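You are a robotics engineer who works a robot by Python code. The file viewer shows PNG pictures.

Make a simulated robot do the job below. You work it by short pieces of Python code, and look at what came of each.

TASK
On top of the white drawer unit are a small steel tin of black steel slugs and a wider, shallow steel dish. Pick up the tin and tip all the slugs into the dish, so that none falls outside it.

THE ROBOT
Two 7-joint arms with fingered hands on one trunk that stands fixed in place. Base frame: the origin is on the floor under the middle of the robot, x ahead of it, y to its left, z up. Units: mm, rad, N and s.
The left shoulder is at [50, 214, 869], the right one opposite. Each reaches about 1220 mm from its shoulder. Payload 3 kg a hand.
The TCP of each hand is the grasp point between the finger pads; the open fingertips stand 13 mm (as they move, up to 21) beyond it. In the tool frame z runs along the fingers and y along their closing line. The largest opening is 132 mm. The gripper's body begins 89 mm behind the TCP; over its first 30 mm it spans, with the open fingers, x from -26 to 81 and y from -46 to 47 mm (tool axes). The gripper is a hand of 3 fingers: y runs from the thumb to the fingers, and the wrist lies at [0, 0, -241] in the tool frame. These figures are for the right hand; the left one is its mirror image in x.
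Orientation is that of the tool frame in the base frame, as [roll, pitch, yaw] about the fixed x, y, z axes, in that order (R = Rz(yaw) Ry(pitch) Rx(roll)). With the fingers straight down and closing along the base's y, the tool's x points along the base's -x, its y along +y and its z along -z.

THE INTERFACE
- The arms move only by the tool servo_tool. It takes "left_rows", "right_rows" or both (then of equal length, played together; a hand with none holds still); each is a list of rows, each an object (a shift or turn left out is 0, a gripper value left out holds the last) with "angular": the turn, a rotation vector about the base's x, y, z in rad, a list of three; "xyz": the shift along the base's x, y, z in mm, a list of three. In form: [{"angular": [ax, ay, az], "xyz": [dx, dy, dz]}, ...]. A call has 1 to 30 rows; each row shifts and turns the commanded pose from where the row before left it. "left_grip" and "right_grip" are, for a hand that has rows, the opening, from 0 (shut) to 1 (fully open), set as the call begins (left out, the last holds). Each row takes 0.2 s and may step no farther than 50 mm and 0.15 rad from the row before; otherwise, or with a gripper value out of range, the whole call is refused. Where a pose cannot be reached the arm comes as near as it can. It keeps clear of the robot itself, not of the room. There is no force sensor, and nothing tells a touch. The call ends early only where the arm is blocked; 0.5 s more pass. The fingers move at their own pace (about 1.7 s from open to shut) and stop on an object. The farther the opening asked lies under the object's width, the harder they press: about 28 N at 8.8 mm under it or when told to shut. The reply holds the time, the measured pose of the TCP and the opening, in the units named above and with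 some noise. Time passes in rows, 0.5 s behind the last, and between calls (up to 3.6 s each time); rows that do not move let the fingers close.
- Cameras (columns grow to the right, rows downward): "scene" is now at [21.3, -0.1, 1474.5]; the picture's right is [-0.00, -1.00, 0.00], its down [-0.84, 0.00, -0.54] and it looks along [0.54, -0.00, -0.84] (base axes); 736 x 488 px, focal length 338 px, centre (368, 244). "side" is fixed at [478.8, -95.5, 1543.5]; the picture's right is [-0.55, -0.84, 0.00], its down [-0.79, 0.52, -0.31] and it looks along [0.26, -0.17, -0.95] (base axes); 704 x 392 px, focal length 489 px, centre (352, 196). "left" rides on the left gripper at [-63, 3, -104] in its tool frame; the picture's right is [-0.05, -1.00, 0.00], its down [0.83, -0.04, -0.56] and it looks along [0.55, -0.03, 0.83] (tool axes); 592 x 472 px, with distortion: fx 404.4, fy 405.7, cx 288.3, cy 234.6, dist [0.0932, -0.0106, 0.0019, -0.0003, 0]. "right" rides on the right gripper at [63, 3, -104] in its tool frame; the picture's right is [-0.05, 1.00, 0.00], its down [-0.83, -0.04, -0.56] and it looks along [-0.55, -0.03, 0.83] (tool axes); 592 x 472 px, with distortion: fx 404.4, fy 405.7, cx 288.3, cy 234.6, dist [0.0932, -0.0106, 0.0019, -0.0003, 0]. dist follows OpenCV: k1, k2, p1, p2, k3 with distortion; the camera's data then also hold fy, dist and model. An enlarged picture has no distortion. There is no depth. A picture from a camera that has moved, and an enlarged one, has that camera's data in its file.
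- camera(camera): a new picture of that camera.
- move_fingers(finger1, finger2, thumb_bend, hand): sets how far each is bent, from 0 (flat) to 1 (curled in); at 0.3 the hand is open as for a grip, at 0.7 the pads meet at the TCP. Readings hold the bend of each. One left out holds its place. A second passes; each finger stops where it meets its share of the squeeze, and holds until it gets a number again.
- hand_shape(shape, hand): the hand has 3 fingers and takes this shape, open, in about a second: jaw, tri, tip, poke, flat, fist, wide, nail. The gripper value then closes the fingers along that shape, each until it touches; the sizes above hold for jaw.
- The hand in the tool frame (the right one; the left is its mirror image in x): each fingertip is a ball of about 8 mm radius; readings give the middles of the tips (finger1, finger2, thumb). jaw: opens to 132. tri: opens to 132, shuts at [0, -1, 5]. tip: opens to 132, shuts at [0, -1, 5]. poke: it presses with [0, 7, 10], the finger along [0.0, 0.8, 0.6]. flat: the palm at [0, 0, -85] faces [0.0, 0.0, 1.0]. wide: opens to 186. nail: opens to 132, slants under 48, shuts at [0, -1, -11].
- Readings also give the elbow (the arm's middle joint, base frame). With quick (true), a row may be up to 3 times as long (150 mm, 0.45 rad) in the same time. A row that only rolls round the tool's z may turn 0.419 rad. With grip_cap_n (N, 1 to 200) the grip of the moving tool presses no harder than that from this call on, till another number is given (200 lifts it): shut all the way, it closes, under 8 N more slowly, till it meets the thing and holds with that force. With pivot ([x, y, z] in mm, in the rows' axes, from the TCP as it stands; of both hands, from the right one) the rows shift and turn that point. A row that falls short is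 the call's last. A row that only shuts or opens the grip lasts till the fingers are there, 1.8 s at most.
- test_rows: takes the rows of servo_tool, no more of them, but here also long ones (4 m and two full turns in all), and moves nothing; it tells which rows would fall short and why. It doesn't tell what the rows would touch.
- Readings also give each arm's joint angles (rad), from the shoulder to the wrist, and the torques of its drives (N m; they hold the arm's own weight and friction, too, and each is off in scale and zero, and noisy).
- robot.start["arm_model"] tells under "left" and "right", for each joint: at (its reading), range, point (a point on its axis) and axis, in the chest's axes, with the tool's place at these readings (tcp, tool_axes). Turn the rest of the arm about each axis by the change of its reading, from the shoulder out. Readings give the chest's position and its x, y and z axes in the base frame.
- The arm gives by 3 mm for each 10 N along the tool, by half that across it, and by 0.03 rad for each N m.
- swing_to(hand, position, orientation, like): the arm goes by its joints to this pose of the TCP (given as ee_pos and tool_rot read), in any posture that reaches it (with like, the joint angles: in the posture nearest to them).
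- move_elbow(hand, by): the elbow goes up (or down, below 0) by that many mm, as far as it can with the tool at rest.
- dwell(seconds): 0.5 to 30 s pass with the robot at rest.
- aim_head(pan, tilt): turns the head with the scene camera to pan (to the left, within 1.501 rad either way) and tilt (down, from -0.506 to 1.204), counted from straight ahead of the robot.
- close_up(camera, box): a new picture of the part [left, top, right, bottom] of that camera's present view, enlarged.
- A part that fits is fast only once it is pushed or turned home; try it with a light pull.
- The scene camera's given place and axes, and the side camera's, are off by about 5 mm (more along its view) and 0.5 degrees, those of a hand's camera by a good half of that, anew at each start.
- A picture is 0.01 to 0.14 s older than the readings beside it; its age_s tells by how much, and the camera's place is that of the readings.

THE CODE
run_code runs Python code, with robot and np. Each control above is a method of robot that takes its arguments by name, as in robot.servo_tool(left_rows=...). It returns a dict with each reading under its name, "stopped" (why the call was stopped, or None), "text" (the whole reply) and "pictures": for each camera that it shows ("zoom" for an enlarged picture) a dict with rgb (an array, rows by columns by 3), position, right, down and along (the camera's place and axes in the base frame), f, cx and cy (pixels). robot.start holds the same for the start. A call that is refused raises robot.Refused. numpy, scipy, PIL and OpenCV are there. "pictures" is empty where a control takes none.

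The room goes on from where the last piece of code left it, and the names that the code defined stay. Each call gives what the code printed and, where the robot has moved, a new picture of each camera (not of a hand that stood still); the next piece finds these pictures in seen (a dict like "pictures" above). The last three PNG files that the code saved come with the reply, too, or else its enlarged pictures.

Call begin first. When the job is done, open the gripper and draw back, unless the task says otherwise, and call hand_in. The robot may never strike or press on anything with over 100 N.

Request:
begin()

```text
The code runs in /workdir/runs/start0.
t: 0.0
left_ee_pos: [611.0, 161.1, 958.1]
left_tool_rot: [3.141, -0.001, 2.945]
left_width: 131.9
left_shape: jaw
left_bend: [0.3, 0.3, 0.3]
left_fingertips: [[-12.1, 73.2, 4.7], [11.1, 73.7, 5.4], [0.3, -75.0, 4.3]]
left_joint angles: [-0.168, 0.162, 0.068, 0.365, -0.127, 0.398, 1.525]
left_joint torques: [1.23, -11.92, -1.32, -1.98, 0.17, 0.15, -0.23]
left_elbow: [394.3, 192.9, 1374.0]
right_ee_pos: [629.0, -384.7, 943.1]
right_tool_rot: [3.14, 0.0, 2.944]
right_width: 132.0
right_shape: jaw
right_bend: [0.3, 0.3, 0.3]
right_fingertips: [[12.2, 75.2, 4.5], [-11.4, 73.6, 5.3], [-0.1, -75.5, 4.0]]
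right_joint angles: [0.272, 0.202, 0.014, 0.325, -0.023, 0.412, -1.655]
right_joint torques: [-0.3, -16.66, 0.41, -5.14, 0.12, 0.01, 0.0]
right_elbow: [420.0, -324.8, 1349.5]
chest position: [-0.1, 0.5, 954.3]
chest axes: [[1.0, 0.0, 0.0], [0.0, 1.0, 0.0], [0.0, 0.0, 1.0]]
head pan, tilt: [-0.003, 1.005]
at 0 s; pictures: scene, right, left, side
```

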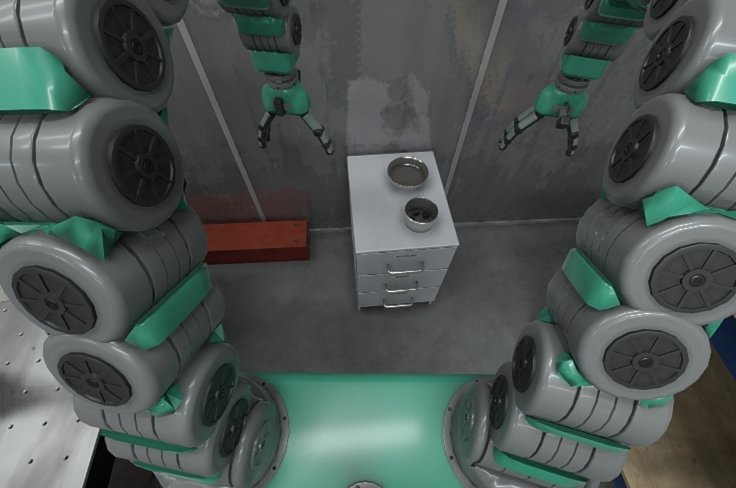

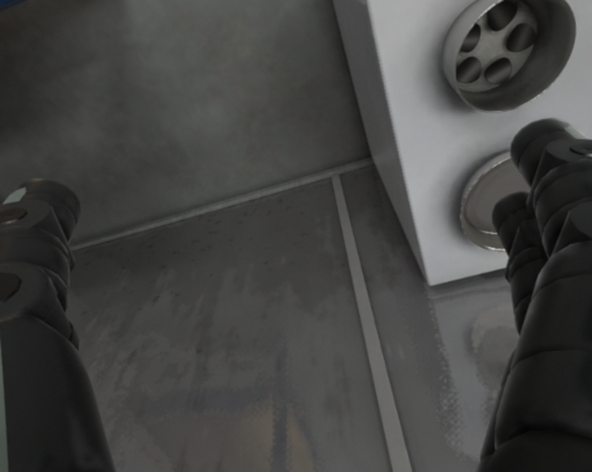

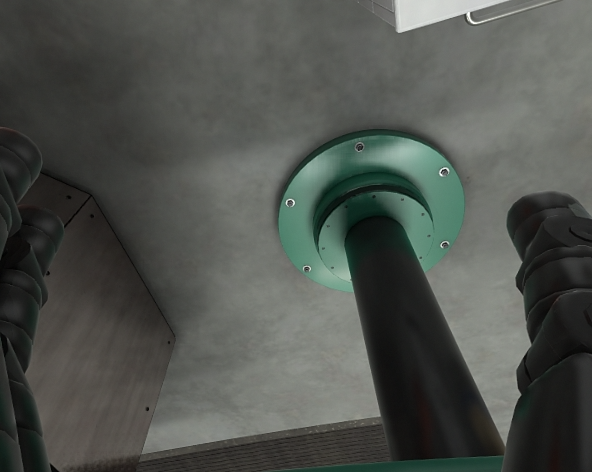

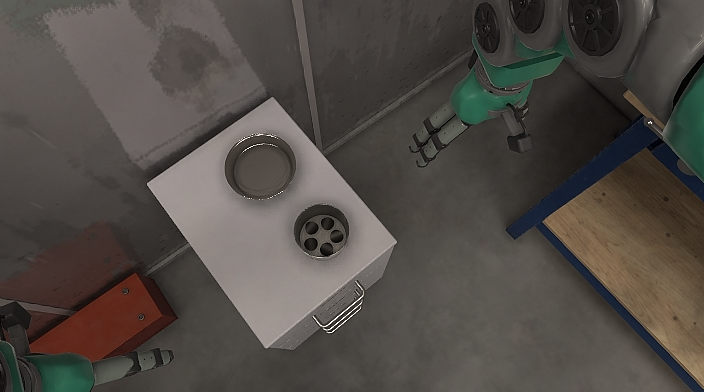

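```python
import numpy as np, cv2
from PIL import Image
print(robot.start.keys())
print(robot.start['arm_model'])
for k,p in robot.start['pictures'].items():
    print(k,{a:b for a,b in p.items() if a!='rgb'})
r1=robot.close_up(camera='side',box=[200,110,380,290])
r2=robot.close_up(camera='scene',box=[340,135,470,265])
r3=robot.close_up(camera='right',box=[400,0,592,192])
for r in (r1,r2,r3):
    print({a:b for a,b in r['pictures']['zoom'].items() if a!='rgb'}, r['pictures']['zoom']['rgb'].shape)
```

```text
dict_keys(['stopped', 'text', 't', 'left_ee_pos', 'left_tool_rot', 'left_width', 'left_shape', 'left_bend', 'left_fingertips', 'left_joint angles', 'left_joint torques', 'left_elbow', 'right_ee_pos', 'right_tool_rot', 'right_width', 'right_shape', 'right_bend', 'right_fingertips', 'right_joint angles', 'right_joint torques', 'right_elbow', 'chest position', 'chest axes', 'head pan, tilt', 'pictures', 'arm_model'])
{'left': {'at': [-0.16755, 0.16266, 0.0672, 0.3646, -0.12758, 0.39811, 1.52594], 'range': [[-2.46091, 2.46091], [-0.41888, 0.64577], [-0.62832, 0.62832], [-0.29671, 0.64577], [-2.86234, 2.86234], [-0.68068, 0.68068], [-3.00197, 3.00197]], 'point': [[50.0, 213.7, -85.0], [86.0, 207.7, 146.5], [156.8, 200.8, 280.2], [397.2, 192.5, 420.5], [466.8, 181.9, 392.6], [609.5, 160.1, 245.7], [609.5, 160.1, 185.7]], 'axis': [[0.0, 0.0, 1.0], [0.5004, 2.958, 0.0], [-1.7418, 0.2947, 0.9377], [0.4134, 3.9503, -0.4735], [-0.9192, 0.1403, 0.3679], [0.4527, 2.9657, 0.0], [0.0002, 0.0, 1.0]], 'slides': [False, False, False, False, False, False, False], 'tcp': [609.4, 160.1, 4.3], 'tool_axes': [[-0.9808, 0.1951, 0.0002], [0.1951, 0.9808, 0.0], [-0.0002, 0.0, -1.0]]}, 'right': {'at': [0.27279, 0.20316, 0.01326, 0.32393, -0.02304, 0.41207, -1.65492], 'range': [[-2.46091, 2.46091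], [-0.41888, 0.64577], [-0.62832, 0.62832], [-0.29671, 0.64577], [-2.86234, 2.86234], [-0.68068, 0.68068], [-3.00197, 3.00197]], 'point': [[50.0, -213.8, -85.0], [93.6, -225.9, 143.8], [176.8, -250.3, 268.0], [417.7, -324.6, 397.7], [486.5, -344.4, 372.9], [628.5, -385.3, 230.5], [628.5, -385.3, 170.5]], 'axis': [[0.0, 0.0, -1.0], [0.8084, 2.889, 0.0], [1.5793, -0.4419, -1.1448], [1.1357, 3.8344, 0.0866], [0.9077, -0.2615, -0.3282], [0.8303, 2.8828, -0.0001], [0.0, 0.0, -1.0]], 'slides': [False, False, False, False, False, False, False], 'tcp': [628.5, -385.3, -10.8], 'tool_axes': [[-0.9808, 0.1951, 0.0], [0.1951, 0.9808, 0.0], [0.0, 0.0, -1.0]]}}
scene {'position': array([ 2.1300e+01, -1.0000e-01,  1.4745e+03]), 'right': array([-0.0027, -1.    ,  0.    ]), 'down': array([-0.844 ,  0.0023, -0.5363]), 'along': array([ 0.5363, -0.0014, -0.844 ]), 'f': 337.6, 'cx': 368.0, 'cy': 244.0, 'age_s': 0.084}
right {'position': array([ 567.7, -369.1, 1046.5]), 'right': array([ 2.444e-01,  9.696e-01, -4.000e-04]), 'down': array([ 0.8069, -0.2031,  0.5547]), 'along': array([ 0.5377, -0.1359, -0.8321]), 'f': 404.4, 'cx': 288.3, 'cy': 234.6, 'fy': 405.7, 'dist': array([ 0.0932, -0.0106,  0.0019, -0.0003,  0.    ]), 'model': 'radial', 'age_s': 0.102}
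left {'position': array([ 671.8,  150.8, 1062.9]), 'right': array([-1.445e-01, -9.895e-01, -3.000e-04]), 'down': array([-0.8229,  0.12  ,  0.5553]), 'along': array([-0.5494,  0.0805, -0.8317]), 'f': 404.4, 'cx': 288.3, 'cy': 234.6, 'fy': 405.7, 'dist': array([ 0.0932, -0.0106,  0.0019, -0.0003,  0.    ]), 'model': 'radial', 'age_s': 0.069}
side {'position': array([ 478.8,  -95.5, 1543.5]), 'right': array([-0.5499, -0.8352,  0.    ]), 'down': array([-0.7946,  0.5232, -0.3079]), 'along': array([ 0.2571, -0.1693, -0.9514]), 'f': 488.8, 'cx': 352.0, 'cy': 196.0, 'age_s': 0.095}
{'position': array([ 478.8,  -95.5, 1543.5]), 'right': array([-0.5499, -0.8352,  0.    ]), 'down': array([-0.7946,  0.5232, -0.3079]), 'along': array([ 0.2571, -0.1693, -0.9514]), 'f': 1064.4, 'cx': 487.0, 'cy': 187.3, 'age_s': 0.095} (392, 704, 3)
{'position': array([ 2.1300e+01, -1.0000e-01,  1.4745e+03]), 'right': array([-0.0027, -1.    ,  0.    ]), 'down': array([-0.844 ,  0.0023, -0.5363]), 'along': array([ 0.5363, -0.0014, -0.844 ]), 'f': 1267.4, 'cx': 229.1, 'cy': 409.2, 'age_s': 0.084} (488, 736, 3)
{'position': array([ 567.7, -369.1, 1046.5]), 'right': array([ 2.444e-01,  9.696e-01, -4.000e-04]), 'down': array([ 0.8069, -0.2031,  0.5547]), 'along': array([ 0.5377, -0.1359, -0.8321]), 'f': 1036.1, 'cx': -160.2, 'cy': 581.1, 'age_s': 0.102} (476, 592, 3)
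at 0 s; pictures: 002_zoom.png, 003_zoom.png, 004_zoom.png
```

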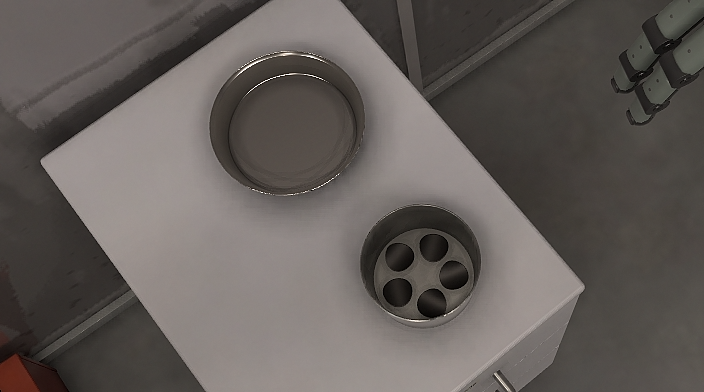

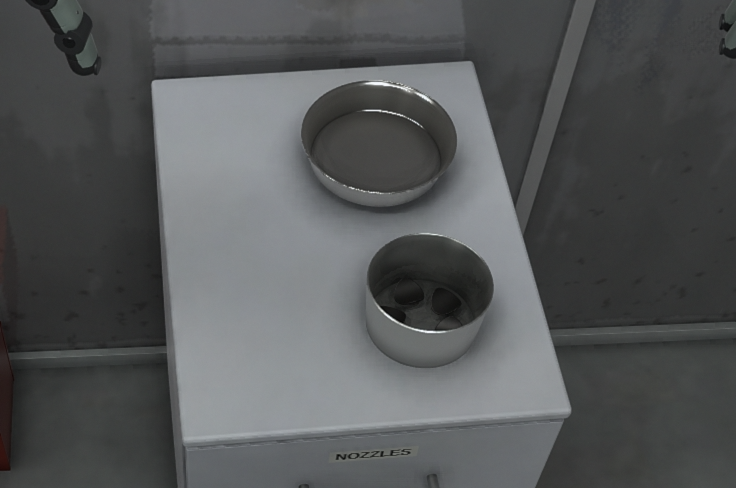

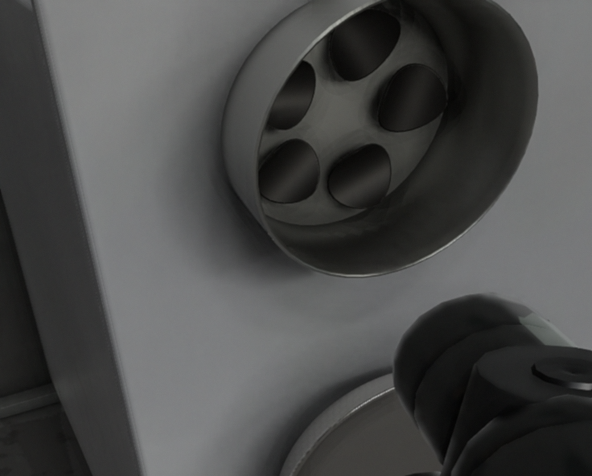

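```python
def ray(p,u,v):
    if 'dist' in p:
        K=np.array([[p['f'],0,p['cx']],[0,p.get('fy',p['f']),p['cy']],[0,0,1]])
        x,y=cv2.undistortPoints(np.array([[[u,v]]],float),K,np.array(p['dist']))[0,0]
    else:
        x=(u-p['cx'])/p['f']; y=(v-p['cy'])/p.get('fy',p['f'])
    d=p['along']+x*p['right']+y*p['down']
    return np.array(p['position']),d/np.linalg.norm(d)
def tri(*obs):
    A=np.zeros((3,3));b=np.zeros(3);rs=[]
    for p,u,v in obs:
        o,d=ray(p,u,v);M=np.eye(3)-np.outer(d,d);A+=M;b+=M@o;rs.append((o,M))
    X=np.linalg.solve(A,b)
    return X.round(1),[round(float(np.linalg.norm(M@(X-o))),1) for o,M in rs]
def onz(p,u,v,z):
    o,d=ray(p,u,v);return o+d*(z-o[2])/d[2]
def proj(p,X):
    X=np.atleast_2d(X)-p['position']
    c=np.stack([X@p['right'],X@p['down'],X@p['along']],1)
    if 'dist' in p:
        K=np.array([[p['f'],0,p['cx']],[0,p.get('fy',p['f']),p['cy']],[0,0,1]])
        return cv2.projectPoints(c,np.zeros(3),np.zeros(3),K,np.array(p['dist']))[0][:,0]
    return np.stack([p['cx']+p['f']*c[:,0]/c[:,2],p['cy']+p['f']*c[:,1]/c[:,2]],1)
zs=r1['pictures']['zoom'];zc=r2['pictures']['zoom'];zr=r3['pictures']['zoom']
S=robot.start['pictures']
print('far left',tri((zs,41,160),(zc,152,82)))
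print('near right',tri((zs,585,288),(zc,571,412)))
print('near left',tri((S['side'],266,347),(zc,183,443)))
print('far right',tri((S['side'],273,97),(zc,471,62),(S['right'],429,285)))
a=robot.close_up(camera='side',box=[282,196,362,266])['pictures']['zoom']
b=robot.close_up(camera='scene',box=[390,190,455,240])['pictures']['zoom']
c=robot.close_up(camera='side',box=[215,125,305,205])['pictures']['zoom']
d=robot.close_up(camera='scene',box=[375,150,440,200])['pictures']['zoom']
Image.fromarray(np.vstack([np.pad(a['rgb'],((0,0),(0,736-a['rgb'].shape[1]),(0,0))),b['rgb']])).save('tin.png')
Image.fromarray(np.vstack([np.pad(c['rgb'],((0,0),(0,736-c['rgb'].shape[1]),(0,0))),d['rgb']])).save('dish.png')
for q in (a,b,c,d): print(q['rgb'].shape,q['f'])
```

```text
far left (array([1015.3,   79.3,  545.6]), [2.0, 2.0])
near right (array([ 613.1, -299. ,  537.6]), [1.7, 1.7])
near left (array([583.1,  38.4, 536.3]), [0.2, 0.2])
far right (array([1048.4, -255.5,  540.3]), [2.8, 3.0, 2.7])
(392, 704, 3) 2737.1
(488, 736, 3) 3295.4
(392, 704, 3) 2395.0
(488, 736, 3) 3295.4
at 0 s; pictures: tin.png, dish.png
```

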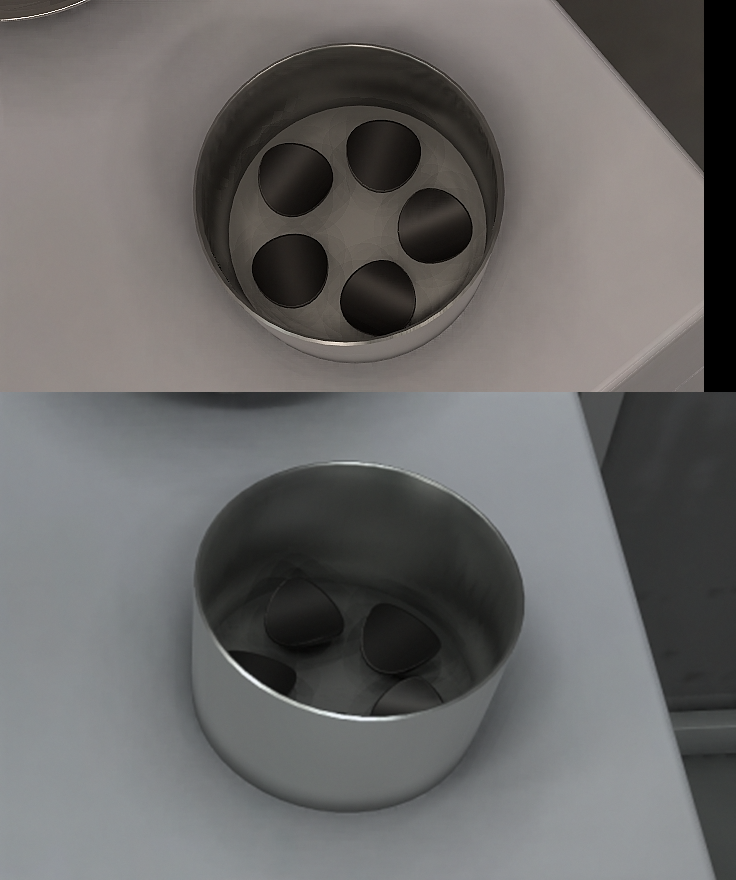

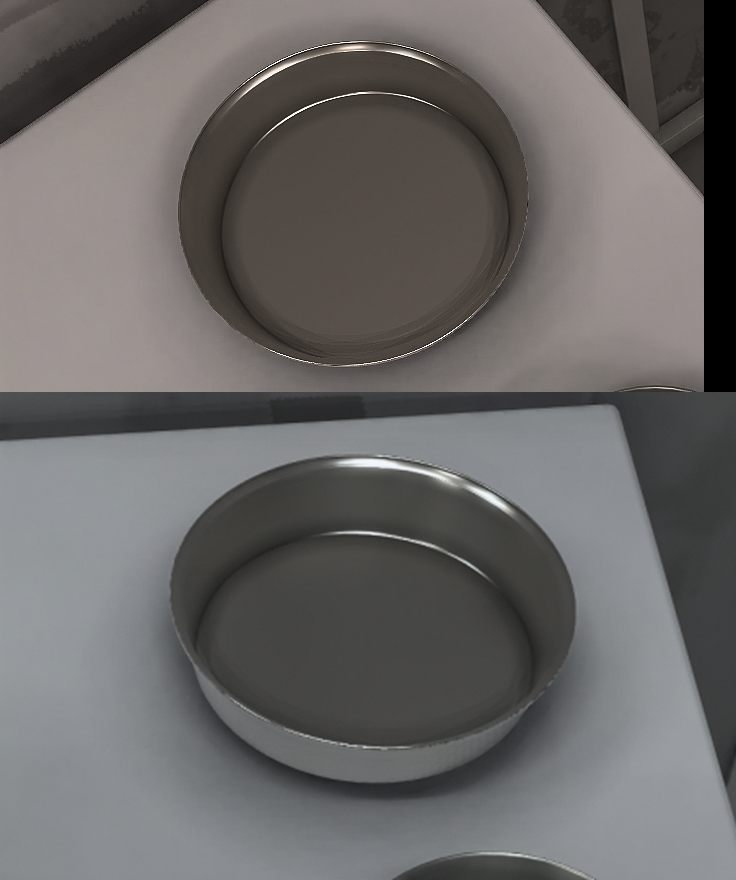

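```python
from scipy.optimize import least_squares
def fitc(obs,x0,fixz=None):
    def res(x):
        z=x[3] if fixz is None else fixz
        out=[]
        for p,pts in obs:
            for u,v in pts:
                P=onz(p,u,v,z);out.append(np.hypot(P[0]-x[0],P[1]-x[1])-x[2])
        return out
    s=least_squares(res,x0);return s.x.round(1),np.round(s.fun,1)
off=lambda L:[(u,v-392) for u,v in L]
tin_a=[(350,43),(194,198),(504,190),(350,344),(240,88),(460,86),(245,308),(455,304)]
tin_b=off([(350,461),(194,577),(524,600),(370,720),(240,497),(470,505),(250,680),(480,687)])
print('tin rim',fitc([(a,tin_a),(b,tin_b)],[700,-180,55,600]))
print('tin rim + hand',fitc([(a,tin_a),(b,tin_b),(zr,[(355,277),(259,180),(538,100),(470,229),(290,73),(345,15),(290,252)])],[700,-180,55,600]))
dish_c=[(355,41),(178,210),(529,197),(345,366),(230,92),(478,86),(235,326),(473,316)]
dish_d=off([(365,455),(170,595),(576,610),(380,749),(230,496),(510,503),(240,710),(520,710)])
print('dish rim',fitc([(c,dish_c),(d,dish_d)],[900,-150,75,580]))
print('dish floor',fitc([(c,[(370,93),(222,235),(509,225),(270,130),(470,132)]),(d,off([(360,532),(197,650),(533,660),(260,558),(480,573)]))],[900,-150,75,540]))
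print('tin floor',fitc([(a,[(357,106),(229,230),(486,228),(270,140),(450,145)])],[700,-180,55,540],fixz=542))
print('tin base',fitc([(b,off([(355,812),(192,690),(240,770),(450,778),(290,800)])),(a,[(355,362),(300,350),(420,345)])],[700,-180,55,540],fixz=540))
for u,v in [(295,180),(384,156),(435,226),(378,297),(290,270)]: print(onz(a,u,v,545).round(1))
print(np.linalg.norm(onz(a,258,180,545)-onz(a,333,180,545)))
```

```text
tin rim (array([ 706.5, -175.2,   54.8,  602.6]), array([-0.6,  1.7, -1.8,  0.3,  1. , -1.6,  1.7, -0.2,  0.2, -1.4,  1.9,
        0. , -2.1,  0.6, -1.1,  1.4]))
tin rim + hand (array([ 704.5, -174.9,   54.4,  604.8]), array([ 1. ,  2.6, -2.1, -0.7,  2.7, -0.8,  1.4, -1.3,  0.8, -1. ,  2.1,
        0.1, -1.5,  1. , -0.9,  1.5, -1.8, -1.5, -0.5, -2. ,  0.7,  2.1,
       -1.8]))
dish rim (array([ 899.7, -144.4,   74.9,  584. ]), array([-0.9,  2.8, -1.9,  1.1,  2.2, -3.4,  1.3, -0.6,  0.3, -2.5,  3. ,
       -0.3, -3.4,  1.2, -0.7,  1.8]))
dish floor (array([ 900.1, -144.6,   62.3,  556. ]), array([-1.4,  3. , -1. ,  1.4, -2.9,  0.1, -1.3,  3.5, -2.7,  1.3]))
tin floor (array([ 707.5, -173. ,   48.1,  540. ]), array([ 0.1, -0.2,  0.2,  0.2, -0.4]))
tin base (array([ 709. , -177.5,   51.3,  540. ]), array([-0.4, -0.9, -2.4,  0.4, -1.5,  2. ,  2.7,  0.1]))
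[ 735.8 -163.6  545. ]
[ 725.2 -196.5  545. ]
[ 692.  -197.9  545. ]
[ 681.  -165.7  545. ]
[ 707.6 -143.8  545. ]
28.157782313925892
at 0 s; pictures: none, as the robot has not moved
```

```python
from scipy.spatial.transform import Rotation as Rot
Z={'xyz':[0,0,0],'angular':[0,0,0]}
h1=robot.close_up(camera='scene',box=[480,60,610,170])['pictures']['zoom']
r=robot.servo_tool(right_rows=[Z]*3,right_grip=0.8)
print(r['text'])
h2=robot.close_up(camera='scene',box=[480,60,610,170])['pictures']['zoom']
Image.fromarray(np.vstack([h1['rgb'],h2['rgb']])).save('hand.png')
```

```text
t: 1.6
left_ee_pos: [611.0, 161.1, 958.0]
left_tool_rot: [3.141, -0.001, 2.945]
left_width: 131.9
left_shape: jaw
left_bend: [0.3, 0.3, 0.3]
left_fingertips: [[-12.1, 73.2, 4.7], [11.1, 73.7, 5.4], [0.3, -75.0, 4.3]]
left_joint angles: [-0.168, 0.162, 0.068, 0.365, -0.127, 0.398, 1.525]
left_joint torques: [1.37, -12.15, -1.3, -2.73, 0.12, 0.28, -0.25]
left_elbow: [394.3, 192.9, 1374.0]
right_ee_pos: [629.0, -384.7, 943.2]
right_tool_rot: [3.141, 0.0, 2.947]
right_width: 103.7
right_shape: jaw
right_bend: [0.38, 0.38, 0.39]
right_fingertips: [[11.8, 61.0, 4.9], [-11.9, 61.2, 5.3], [-0.9, -61.4, 4.1]]
right_joint angles: [0.272, 0.202, 0.014, 0.325, -0.023, 0.412, -1.655]
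right_joint torques: [-0.43, -16.36, 0.41, -5.14, 0.14, 0.1, 0.01]
right_elbow: [417.2, -325.5, 1353.9]
right joints allow a turn about the tool's z of: [4.712, -1.396]
chest position: [-0.1, 0.5, 954.3]
chest axes: [[1.0, 0.0, 0.0], [0.0, 1.0, 0.0], [0.0, 0.0, 1.0]]
head pan, tilt: [-0.003, 1.005]
at 2 s; pictures: scene, right, side, hand.png
```

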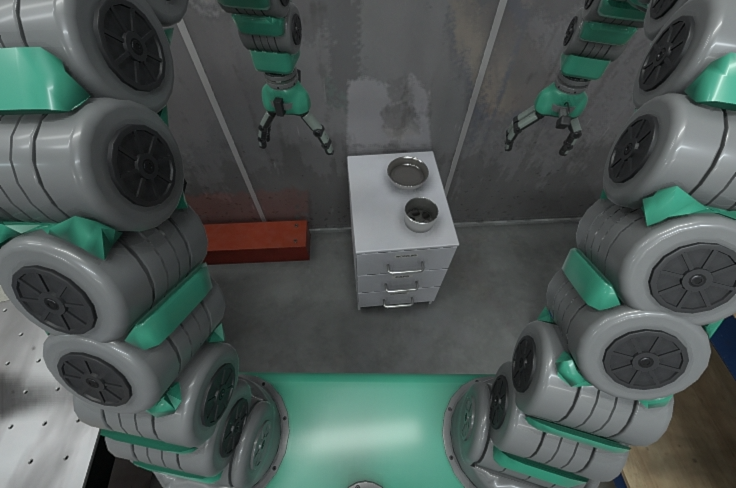

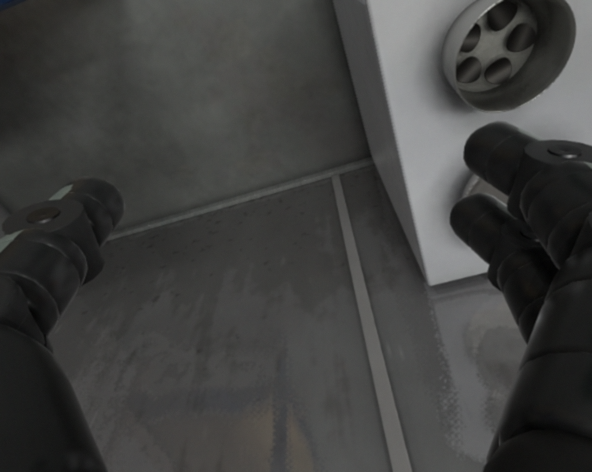

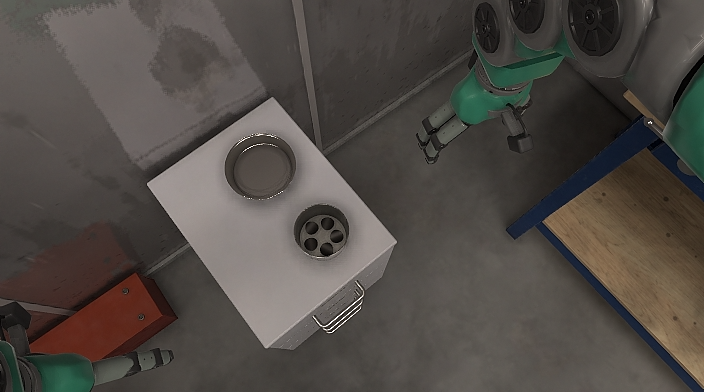

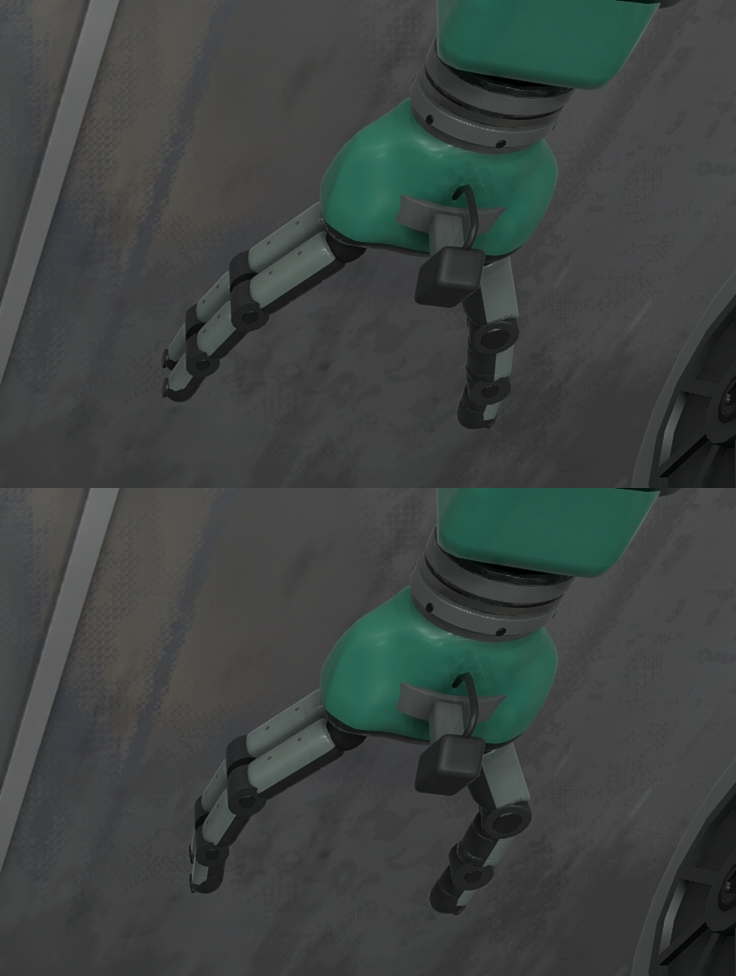

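```python
def RT(r,h='right'):
    return Rot.from_euler('xyz',r[h+'_tool_rot']).as_matrix(),np.array(r[h+'_ee_pos'])
Rc,Pc=RT(r)
def ontool(p,u,v,x,R,P):
    o,d=ray(p,u,v);o=R.T@(o-P);d=R.T@d
    return (o+d*(x-o[0])/d[0]).round(1)
for nm,pp,pts in (('open',h1,[(345,250),(250,317),(203,364),(178,390),(497,335),(491,391),(475,415)]),('0.8',h2,[(345,735-488),(246,802-488),(211,854-488),(205,880-488),(507,821-488),(473,876-488),(447,900-488)])):
    print(nm,[ontool(pp,u,v,x,Rc,Pc).tolist() for (u,v),x in zip(pts,[20,22,21,14,11,10,2])])
def tool(yaw,alpha,camup=True):
    h=np.array([np.cos(np.radians(yaw)),np.sin(np.radians(yaw)),0]);al=np.radians(alpha);up=np.array([0,0,1.])
    z=np.cos(al)*h-np.sin(al)*up
    x=(np.sin(al)*h+np.cos(al)*up)*(1 if camup else -1)
    return np.stack([x,np.cross(z,x),z],1)
def row(R0,P0,R1,P1):
    return {'xyz':(np.array(P1)-P0).tolist(),'angular':Rot.from_matrix(R1@R0.T).as_rotvec().tolist()}
def test(seq,R0=None,P0=None):
    R0=Rc if R0 is None else R0;P0=Pc if P0 is None else P0
    rows=[]
    for R1,P1 in seq:
        rows.append(row(R0,P0,R1,P1));R0,P0=R1,np.array(P1,float)
    try:
        t=robot.test_rows(right_rows=rows);return t['text']
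    except robot.Refused as e: return 'REF '+str(e)
for yaw in (90,60,30):
    seq=[(tool(yaw,90),[650,-300,850]),(tool(yaw,25),[650,-250,700]),(tool(yaw,25),[706,-175,575]),(tool(yaw,25),[706,-175,680]),(tool(90,25),[900,-190,680]),(tool(90,70),[900,-190,660]),(tool(90,115),[900,-170,640]),(tool(90,160),[900,-150,630])]
    print(yaw,test(seq))
```

```text
open [[20.0, 26.3, -85.9], [22.0, 54.3, -45.1], [21.0, 65.8, -13.4], [14.0, 70.3, 10.4], [11.0, -63.1, -44.0], [10.0, -76.9, -10.5], [2.0, -80.9, 11.8]]
0.8 [[20.0, 26.9, -87.4], [22.0, 56.7, -46.6], [21.0, 61.7, -12.8], [14.0, 56.8, 9.5], [11.0, -66.8, -45.8], [10.0, -68.0, -10.9], [2.0, -67.1, 12.2]]
90 right hand would fall short: row 5, 6, 7, 8 (row 5: joint 2 at its end (1 is at the shoulder); short by 104.0 mm and 0.0 rad; no clear posture reaches the last pose from here)
right fingertips at the last pose, as now bent (base frame): [[961.0, -151.0, 617.0], [960.0, -159.0, 639.0], [838.0, -154.0, 628.0]]
60 right hand would fall short: row 5, 6, 7, 8 (row 5: joint 2 at its end (1 is at the shoulder); short by 62.0 mm and 0.175 rad; no clear posture reaches the last pose from here)
right fingertips at the last pose, as now bent (base frame): [[961.0, -151.0, 617.0], [960.0, -159.0, 639.0], [838.0, -154.0, 628.0]]
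30 right hand would fall short: row 5, 6, 7, 8 (row 5: joint 2 at its end (1 is at the shoulder); short by 42.0 mm and 0.227 rad; no clear posture reaches the last pose from here)
right fingertips at the last pose, as now bent (base frame): [[961.0, -151.0, 617.0], [960.0, -159.0, 639.0], [838.0, -154.0, 628.0]]
at 2 s; pictures: scene, side
```

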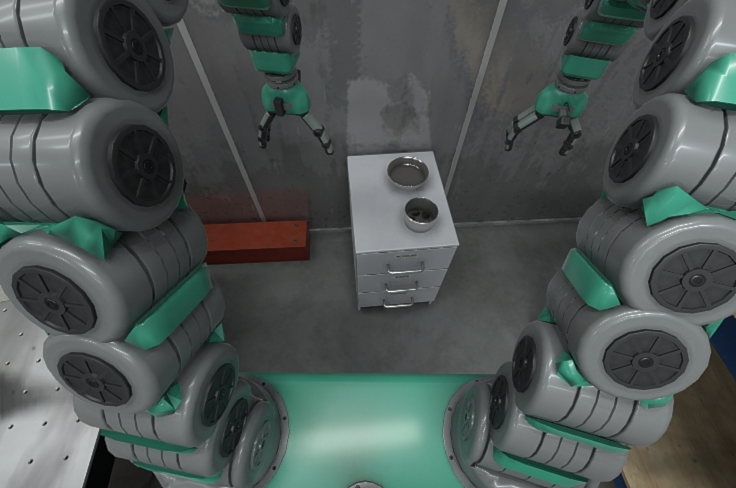

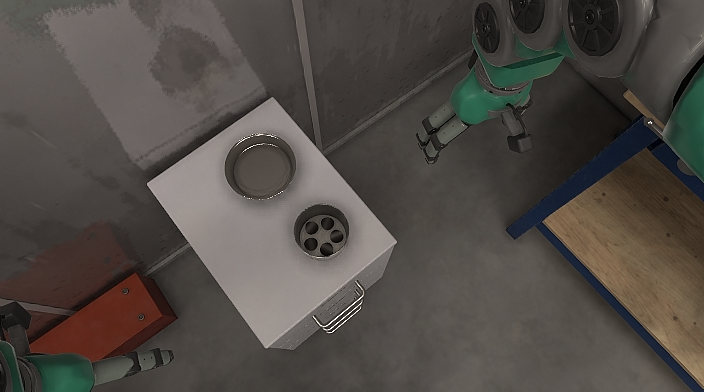

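```python
import re,time
def ok(seq):
    t=test(seq);return ('fall short' not in t),t.split('\n')[0]
print(ok([(tool(0,90,False),[700,-214,600])]))
for zw in (600,650,700,750,800,850,900):
    lo,hi=600,1100
    for i in range(6):
        m=(lo+hi)/2
        R=tool(0,45,False);W=np.array([m,-214,zw]);P=W+241*R[:,2]
        o,t=ok([(R,P)])
        if o: lo=m
        else: hi=m;tt=t
    print(zw,lo-50,tt)
```

```text
(True, 'every row is in reach')
600 714.0625 right hand would fall short: row 1 (row 1: joint 2 at its end (1 is at the shoulder); short by 8.0 mm and 0.017 rad; no clear posture reaches the last pose from here)
650 753.125 right hand would fall short: row 1 (row 1: joint 2 at its end (1 is at the shoulder); short by 5.0 mm and 0.0 rad; no clear posture reaches the last pose from here)
700 784.375 right hand would fall short: row 1 (row 1: joint 2 at its end (1 is at the shoulder); short by 8.0 mm and 0.017 rad; no clear posture reaches the last pose from here; it does with the tool turned by [0.0, -0.262, 0.0] rad about the base axes)
750 807.8125 right hand would fall short: row 1 (row 1: joint 2 at its end (1 is at the shoulder); short by 9.0 mm and 0.017 rad; no clear posture reaches the last pose from here; it does with the tool turned by [0.122, -0.192, 0.122] rad about the base axes)
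800 823.4375 right hand would fall short: row 1 (row 1: joint 2 at its end (1 is at the shoulder); short by 10.0 mm and 0.017 rad; no clear posture reaches the last pose from here; it does with the tool turned by [0.122, -0.192, 0.122] rad about the base axes)
850 831.25 right hand would fall short: row 1 (row 1: joint 2 at its end (1 is at the shoulder); short by 7.0 mm and 0.017 rad; no clear posture reaches the last pose from here; it does with the tool turned by [0.122, -0.192, 0.122] rad about the base axes)
900 839.0625 right hand would fall short: row 1 (row 1: the arm can't take that pose from this posture; short by 8.0 mm and 0.017 rad; no clear posture reaches the last pose from here; it does with the tool turned by [0.122, -0.192, 0.122] rad about the base axes)
at 2 s; pictures: scene, side
```

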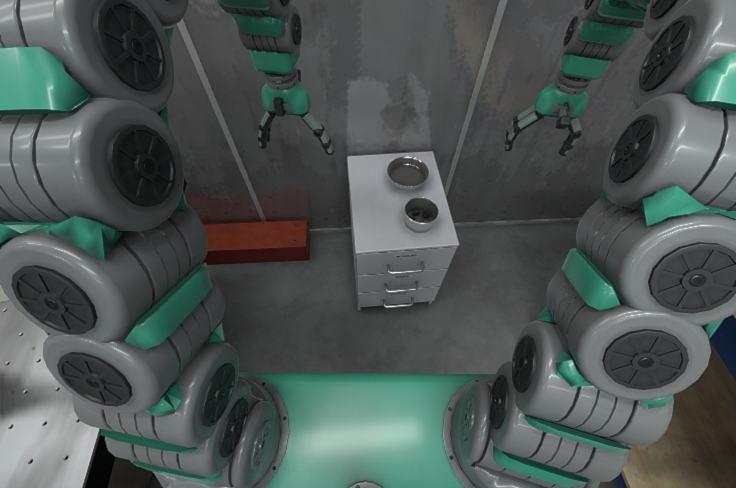

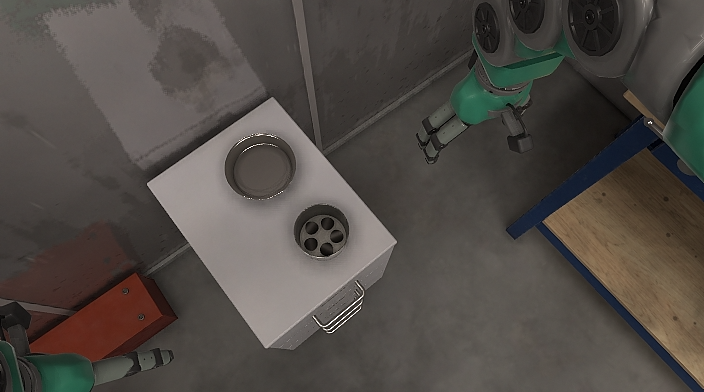

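```python
print('bench leg foot',onz(S['side'],510,235,0).round())
for z in (700,800,900): print('bench corner',z,onz(S['side'],628,92,z).round())
def pourR(dh,phi,al,th):
    d=np.array([np.cos(np.radians(dh)),np.sin(np.radians(dh)),0]);ax=np.cross([0,0,1.],d)
    return Rot.from_rotvec(ax*np.radians(th)).as_matrix()@tool(dh-phi,al)
for dh,phi in ((95,25),(95,30),(90,30),(95,35)):
    seq=[(tool(60,57),[706,-175,720]),(tool(60,15),[650,-270,680]),(tool(60,15),[650,-270,600]),(tool(60,15),[712,-165,568]),(tool(60,15),[712,-165,680])]
    for th,P in ((0,[890,-220,660]),(45,[900,-210,660]),(90,[900,-185,645]),(120,[900,-160,630]),(140,[900,-145,625]),(155,[900,-135,625])):
        seq.append((pourR(dh,phi,15,th),P))
    print(dh,phi,ok(seq))
```

```text
bench leg foot [ 504. -724.    0.]
bench corner 700 [ 589. -812.  700.]
bench corner 800 [ 576. -727.  800.]
bench corner 900 [ 563. -642.  900.]
95 25 (False, 'right hand would fall short: row 6, 7, 10, 11 (row 6: joint 2 at its end (1 is at the shoulder); short by 29.0 mm and 0.035 rad; no clear posture reaches the last pose from here; it does with the tool turned by [0.14, 0.052, 0.209] rad about the base axes)')
95 30 (False, 'right hand would fall short: row 6, 11 (row 6: joint 2 at its end (1 is at the shoulder); short by 12.0 mm and 0.0 rad; no clear posture reaches the last pose from here; it does with the tool turned by [0.209, 0.14, 0.052] rad about the base axes)')
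90 30 (False, 'right hand would fall short: row 10, 11 (row 10: joint 2 at its end (1 is at the shoulder); short by 6.0 mm and 0.14 rad; no clear posture reaches the last pose from here; it does with the tool turned by [0.14, 0.052, 0.227] rad about the base axes)')
95 35 (False, 'right hand would fall short: row 11 (row 11: joint 2 at its end (1 is at the shoulder); short by 7.0 mm and 0.157 rad; no clear posture reaches the last pose from here; it does with the tool turned by [0.209, 0.157, 0.07] rad about the base axes)')
at 2 s; pictures: scene, side
```

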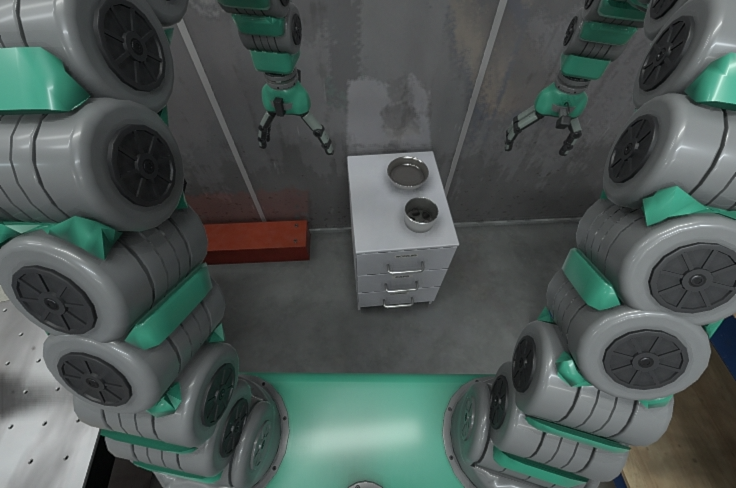

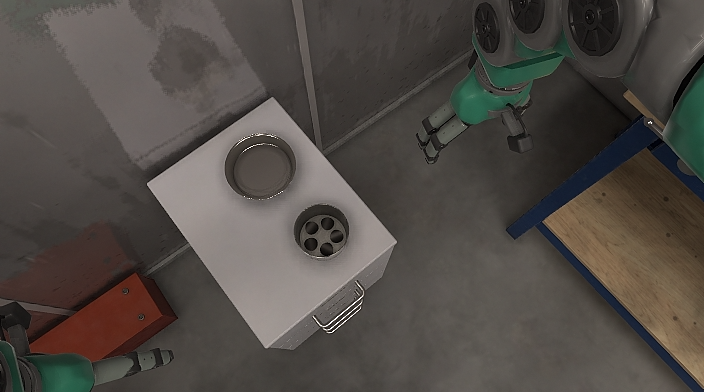

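```python
cur={'R':tool(168.8,90),'P':np.array([629.,-384.8,943.2])}
print(np.round(cur['R']-Rc,3))
def show(r):
    print('t',r['t'],'stopped',r['stopped'],'pos',r['right_ee_pos'],'w',r['right_width'],'q',r['right_joint angles'],'tq',r['right_joint torques'])
    R,P=RT(r);print('  err',(P-cur['P']).round(1),Rot.from_matrix(R@cur['R'].T).as_rotvec().round(3),'tips',r['right_fingertips'])
def path(poses,**kw):
    global last
    rows=[];R0,P0=cur['R'],cur['P']
    for R1,P1 in poses:
        rows.append(row(R0,P0,R1,P1));R0,P0=R1,np.array(P1,float)
    for i in range(0,len(rows),30):
        last=robot.servo_tool(right_rows=rows[i:i+30],**kw)
        if last['stopped']:
            print('STOPPED',last['text']);cur['R'],cur['P']=RT(last);return last
    cur['R'],cur['P']=R0,P0
    show(last);return last
def interp(R0,P0,R1,P1,step=25,ang=0.08,smooth=True):
    P1=np.array(P1,float);rv=Rot.from_matrix(R1@R0.T).as_rotvec()
    n=max(1,int(np.ceil(max(np.linalg.norm(P1-P0)/step,np.linalg.norm(rv)/ang)*(1.5 if smooth else 1))))
    out=[]
    for i in range(1,n+1):
        s=i/n
        if smooth: s=3*s*s-2*s**3
        out.append((Rot.from_rotvec(rv*s).as_matrix()@R0,P0+(P1-P0)*s))
    return out
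def go(R1,P1,step=25,ang=0.08,**kw):
    return path(interp(cur['R'],cur['P'],R1,P1,step,ang),**kw)
go(tool(60,90),[660,-260,850],step=40,ang=0.13,right_grip=1.0)
go(tool(60,57),[706,-175,700],step=35,ang=0.1)
```

```text
[[ 0.     0.001 -0.   ]
 [ 0.001 -0.    -0.001]
 [ 0.    -0.001 -0.   ]]
t 6.2 stopped None pos [658.4, -258.4, 850.4] w 132.0 q [0.325, 0.232, -0.236, 0.34, 0.407, 0.353, 0.311] tq [-0.26, -16.64, 4.35, -4.95, 0.2, 0.18, 0.04]
  err [-1.6  1.6  0.4] [-0.005 -0.001 -0.001] tips [[12.2, 73.7, 5.1], [-11.5, 74.6, 5.5], [0.0, -74.8, 3.6]]
t 8.4 stopped None pos [705.7, -176.4, 700.1] w 132.0 q [-0.054, 0.326, 0.283, 0.391, 0.546, 0.178, -0.387] tq [-0.56, -17.57, -1.6, -3.4, 0.51, 0.43, -0.03]
  err [-0.3 -1.4  0.1] [-0.     0.004 -0.001] tips [[12.2, 73.7, 5.1], [-11.5, 74.6, 5.5], [0.0, -74.8, 3.6]]
at 8 s; pictures: scene, right, side
```

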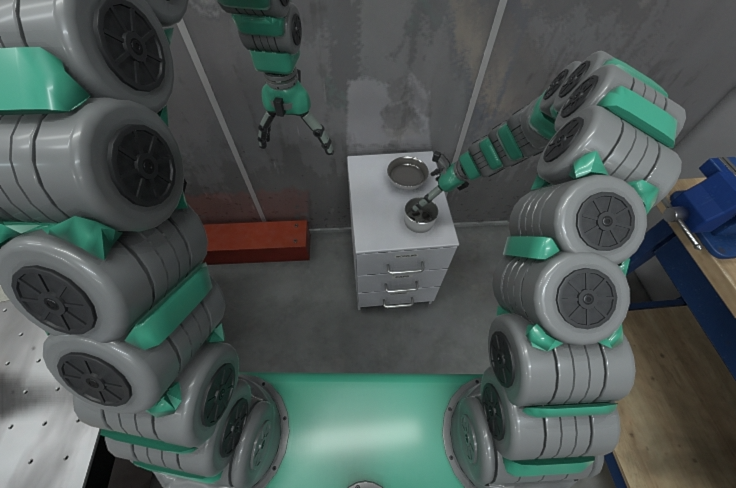

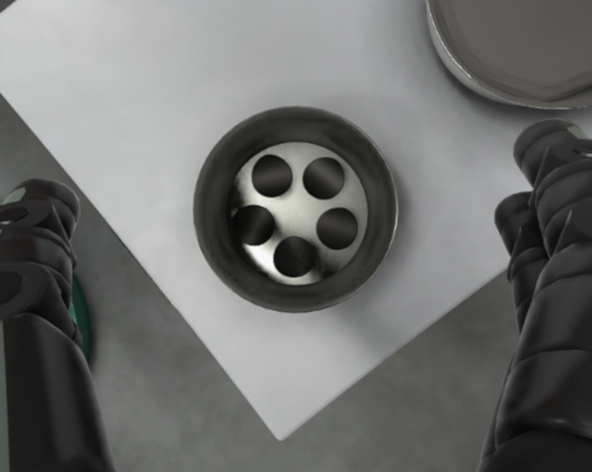

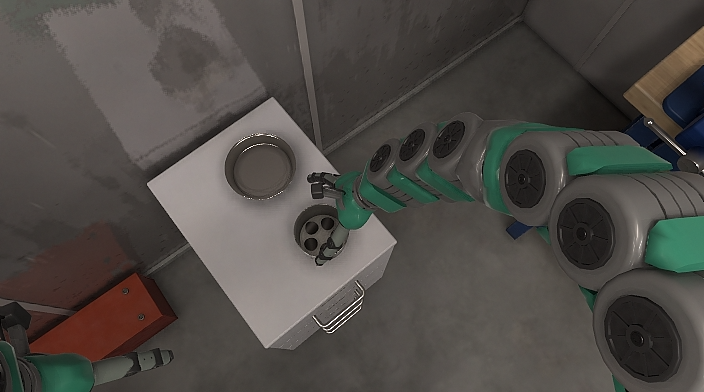

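```python
V1=seen['right']
T1=robot.close_up(camera='right',box=[160,90,430,325])['pictures']['zoom']
go(tool(45,57),[850,-150,700],step=35,ang=0.1)
V2=robot.camera(camera='right')['pictures']['right']
Image.fromarray(T1['rgb']).save('t1.png')
```

```text
t 10.2 stopped None pos [850.0, -150.6, 697.1] w 132.0 q [-0.106, 0.407, 0.161, 0.262, 0.649, 0.211, 0.079] tq [-0.67, -20.54, -0.81, -6.42, 0.73, 0.37, 0.02]
  err [ 0.  -0.6 -2.9] [-0.003 -0.     0.004] tips [[12.2, 73.7, 5.1], [-11.5, 74.6, 5.5], [0.0, -74.8, 3.6]]
at 10 s; pictures: scene, right, side, t1.png
```

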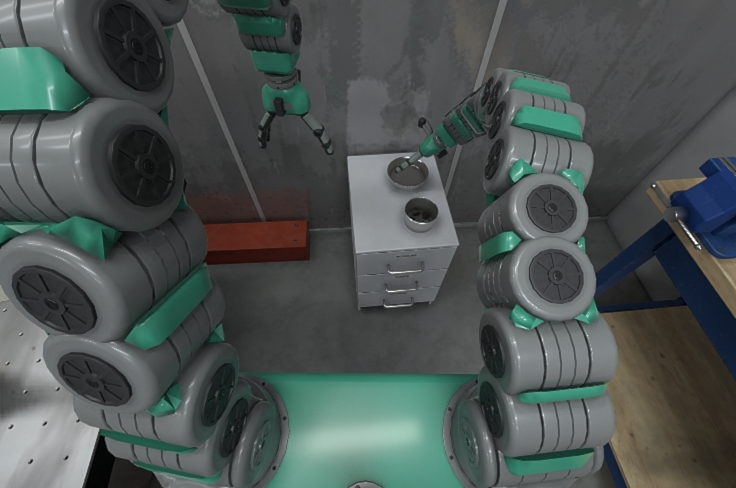

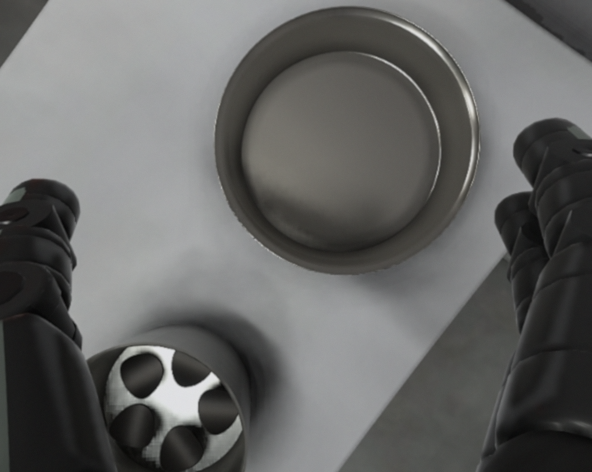

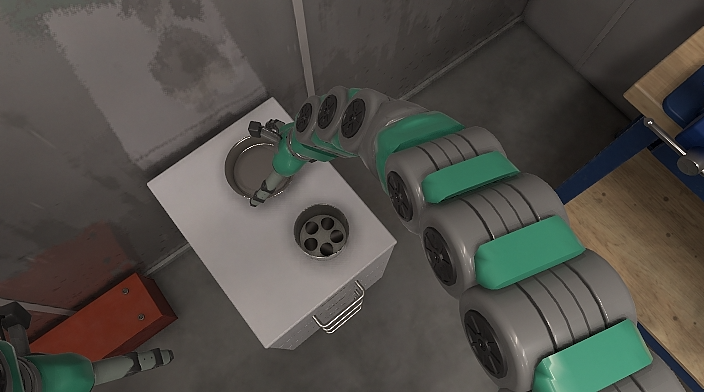

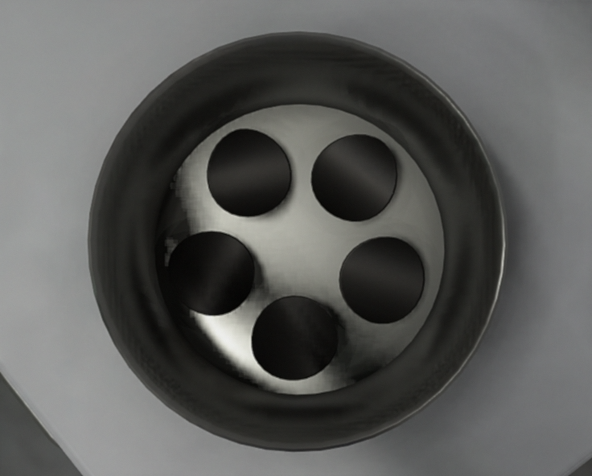

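```python
D2=robot.close_up(camera='right',box=[175,0,520,280])['pictures']['zoom']
go(tool(55,25),[720,-230,690],step=35,ang=0.1)
V3=robot.camera(camera='right')['pictures']['right']
go(tool(55,15),[630,-285,630],step=30,ang=0.1)
V4=robot.camera(camera='right')['pictures']['right']
Image.fromarray(D2['rgb']).save('d2.png');Image.fromarray(V3['rgb']).save('v3.png')
```

```text
t 12.4 stopped None pos [718.6, -229.0, 688.5] w 132.0 q [-0.051, 0.417, 0.501, 0.34, 0.963, 0.354, -1.049] tq [0.38, -15.88, -1.45, -0.87, 0.79, 0.52, 0.0]
  err [-1.4  1.  -1.5] [-0.002  0.002 -0.003] tips [[12.2, 73.7, 5.1], [-11.5, 74.6, 5.5], [0.0, -74.8, 3.6]]
t 14.4 stopped None pos [630.4, -283.9, 628.4] w 132.0 q [0.112, 0.499, 0.503, 0.337, 1.002, 0.463, -1.311] tq [0.3, -13.9, 0.11, -1.5, 0.55, 0.88, 0.07]
  err [ 0.4  1.1 -1.6] [-0.006  0.    -0.002] tips [[12.2, 73.7, 5.1], [-11.5, 74.6, 5.5], [0.0, -74.8, 3.6]]
at 14 s; pictures: scene, right, side, d2.png, v3.png
```

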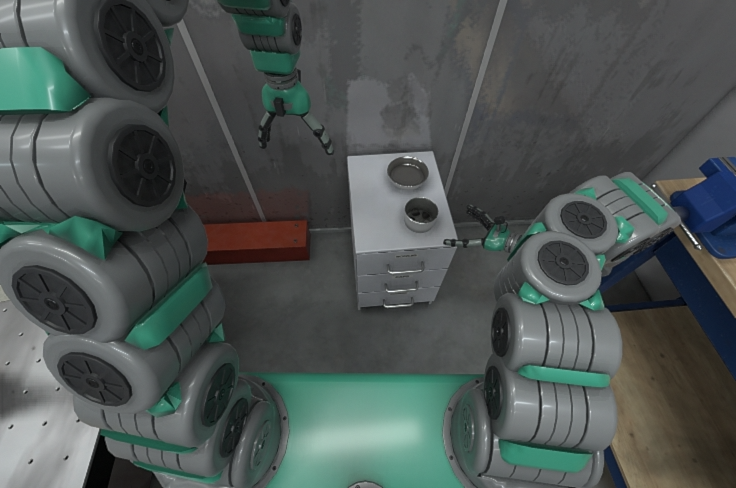

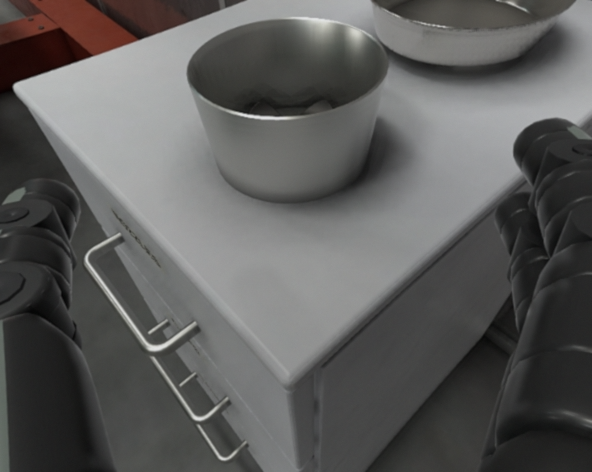

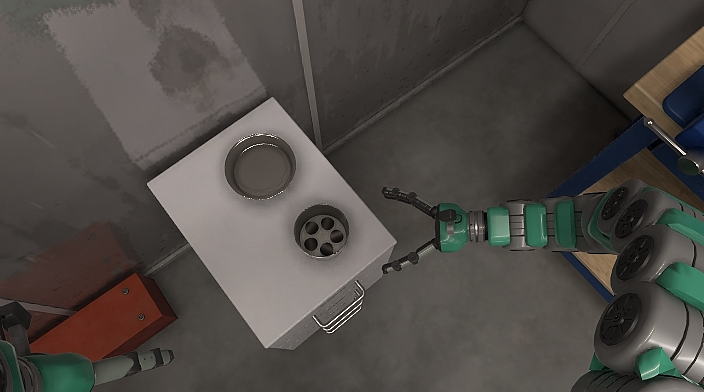

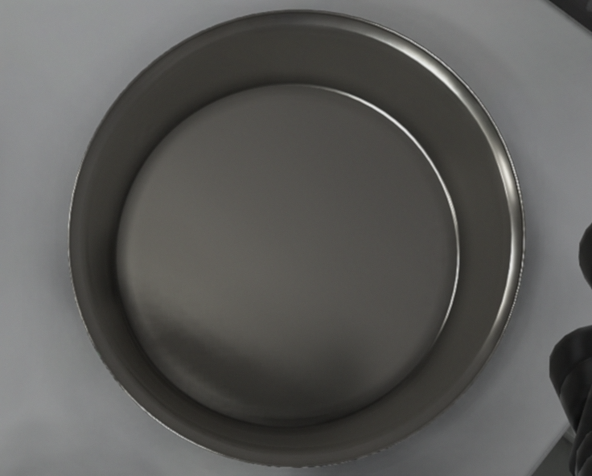

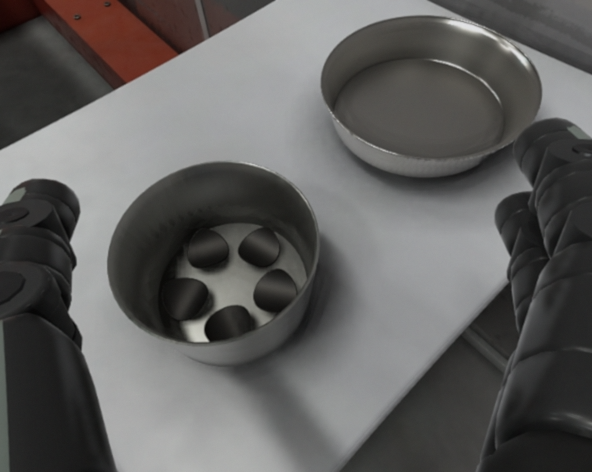

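```python
print('corner',tri((V1,281,440),(V4,289,385)))
tr=[(T1,[(297,31),(88,242),(506,243),(297,451),(150,92),(445,94),(150,390),(443,391)]),
    (V3,[(222,161),(108,265),(320,238),(205,343),(150,187),(290,183),(140,322),(280,314)]),
    (V4,[(295,17),(187,72),(388,60),(280,118),(225,32),(360,30),(220,106),(350,102)])]
print('tin rim',fitc(tr,[700,-180,55,600]))
print('tin floor',fitc([(T1,[(300,104),(444,250),(300,394),(155,248),(400,145)]),(V3,[(245,223),(200,234),(290,243),(308,275)])],[700,-180,48,540]))
print('tin base',fitc([(V4,[(290,203),(240,191),(340,190),(222,173),(362,168)]),(V3,[(225,366),(270,353),(195,360)])],[700,-180,48,540],fixz=540))
dr=[(D2,[(300,9),(68,236),(525,240),(298,467),(137,78),(458,77),(135,400),(460,400)]),
    (V3,[(415,15),(321,78),(542,92),(445,159),(355,31),(500,33),(360,136),(510,141)])]
print('dish rim',fitc(dr,[900,-150,75,580]))
print('dish floor',fitc([(D2,[(290,83),(116,255),(459,255),(290,426),(410,133)]),(V3,[(420,59),(334,108),(503,115),(370,68),(475,76)])],[900,-150,60,545]))
print('slugs',[tri((T1,*p),(V3,*q)) for p,q in (((249,172),(208,247)),((354,177),(259,246)),((382,280),(275,291)),((212,273),(186,298)))])
```

```text
corner (array([ 617.8, -294.5,  542.2]), [0.1, 0.1])
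tin rim (array([ 709.4, -171.4,   53.7,  608.3]), array([-0.2,  0.6, -1.1,  0.1,  0.4, -1.1,  0.5, -0.6, -0. , -0.5,  1.7,
       -0.2, -0.5,  0.1, -1.4,  0.1,  1.1,  0.6,  0.5,  1.1, -0.4, -0.2,
       -0.2, -0.3]))
tin floor (array([ 709.6, -171.5,   47.6,  549.9]), array([-0.3, -1.3, -0.3,  0.5, -1.1,  0.6, -0.4,  0.7,  1.7]))
tin base (array([ 711. , -168.7,   48.1,  540. ]), array([-3.6, -2. , -2.1,  0.4,  0.6,  2.3,  1.8,  2.7]))
dish rim (array([ 900.5, -141.5,   73. ,  592.6]), array([-0.1, -0.8, -0.3, -0.7, -1.1, -0.6, -1.1,  0.2,  0.5,  1.4, -0.5,
        1.2,  1. ,  0.4, -0.1,  0.4]))
dish floor (array([ 901.3, -140.7,   62.2,  561.7]), array([-0.5, -1.1,  0.4, -0.2,  0.3,  0.4,  1.5, -0.6, -0.4,  0.2]))
slugs [(array([ 709.6, -142.6,  559.5]), [1.0, 1.0]), (array([ 736.8, -161.7,  557.8]), [1.1, 1.1]), (array([ 726.8, -193.9,  557.4]), [1.1, 1.1]), (array([ 681.5, -162.6,  554.2]), [0.4, 0.4])]
at 14 s; pictures: none, as the robot has not moved
```

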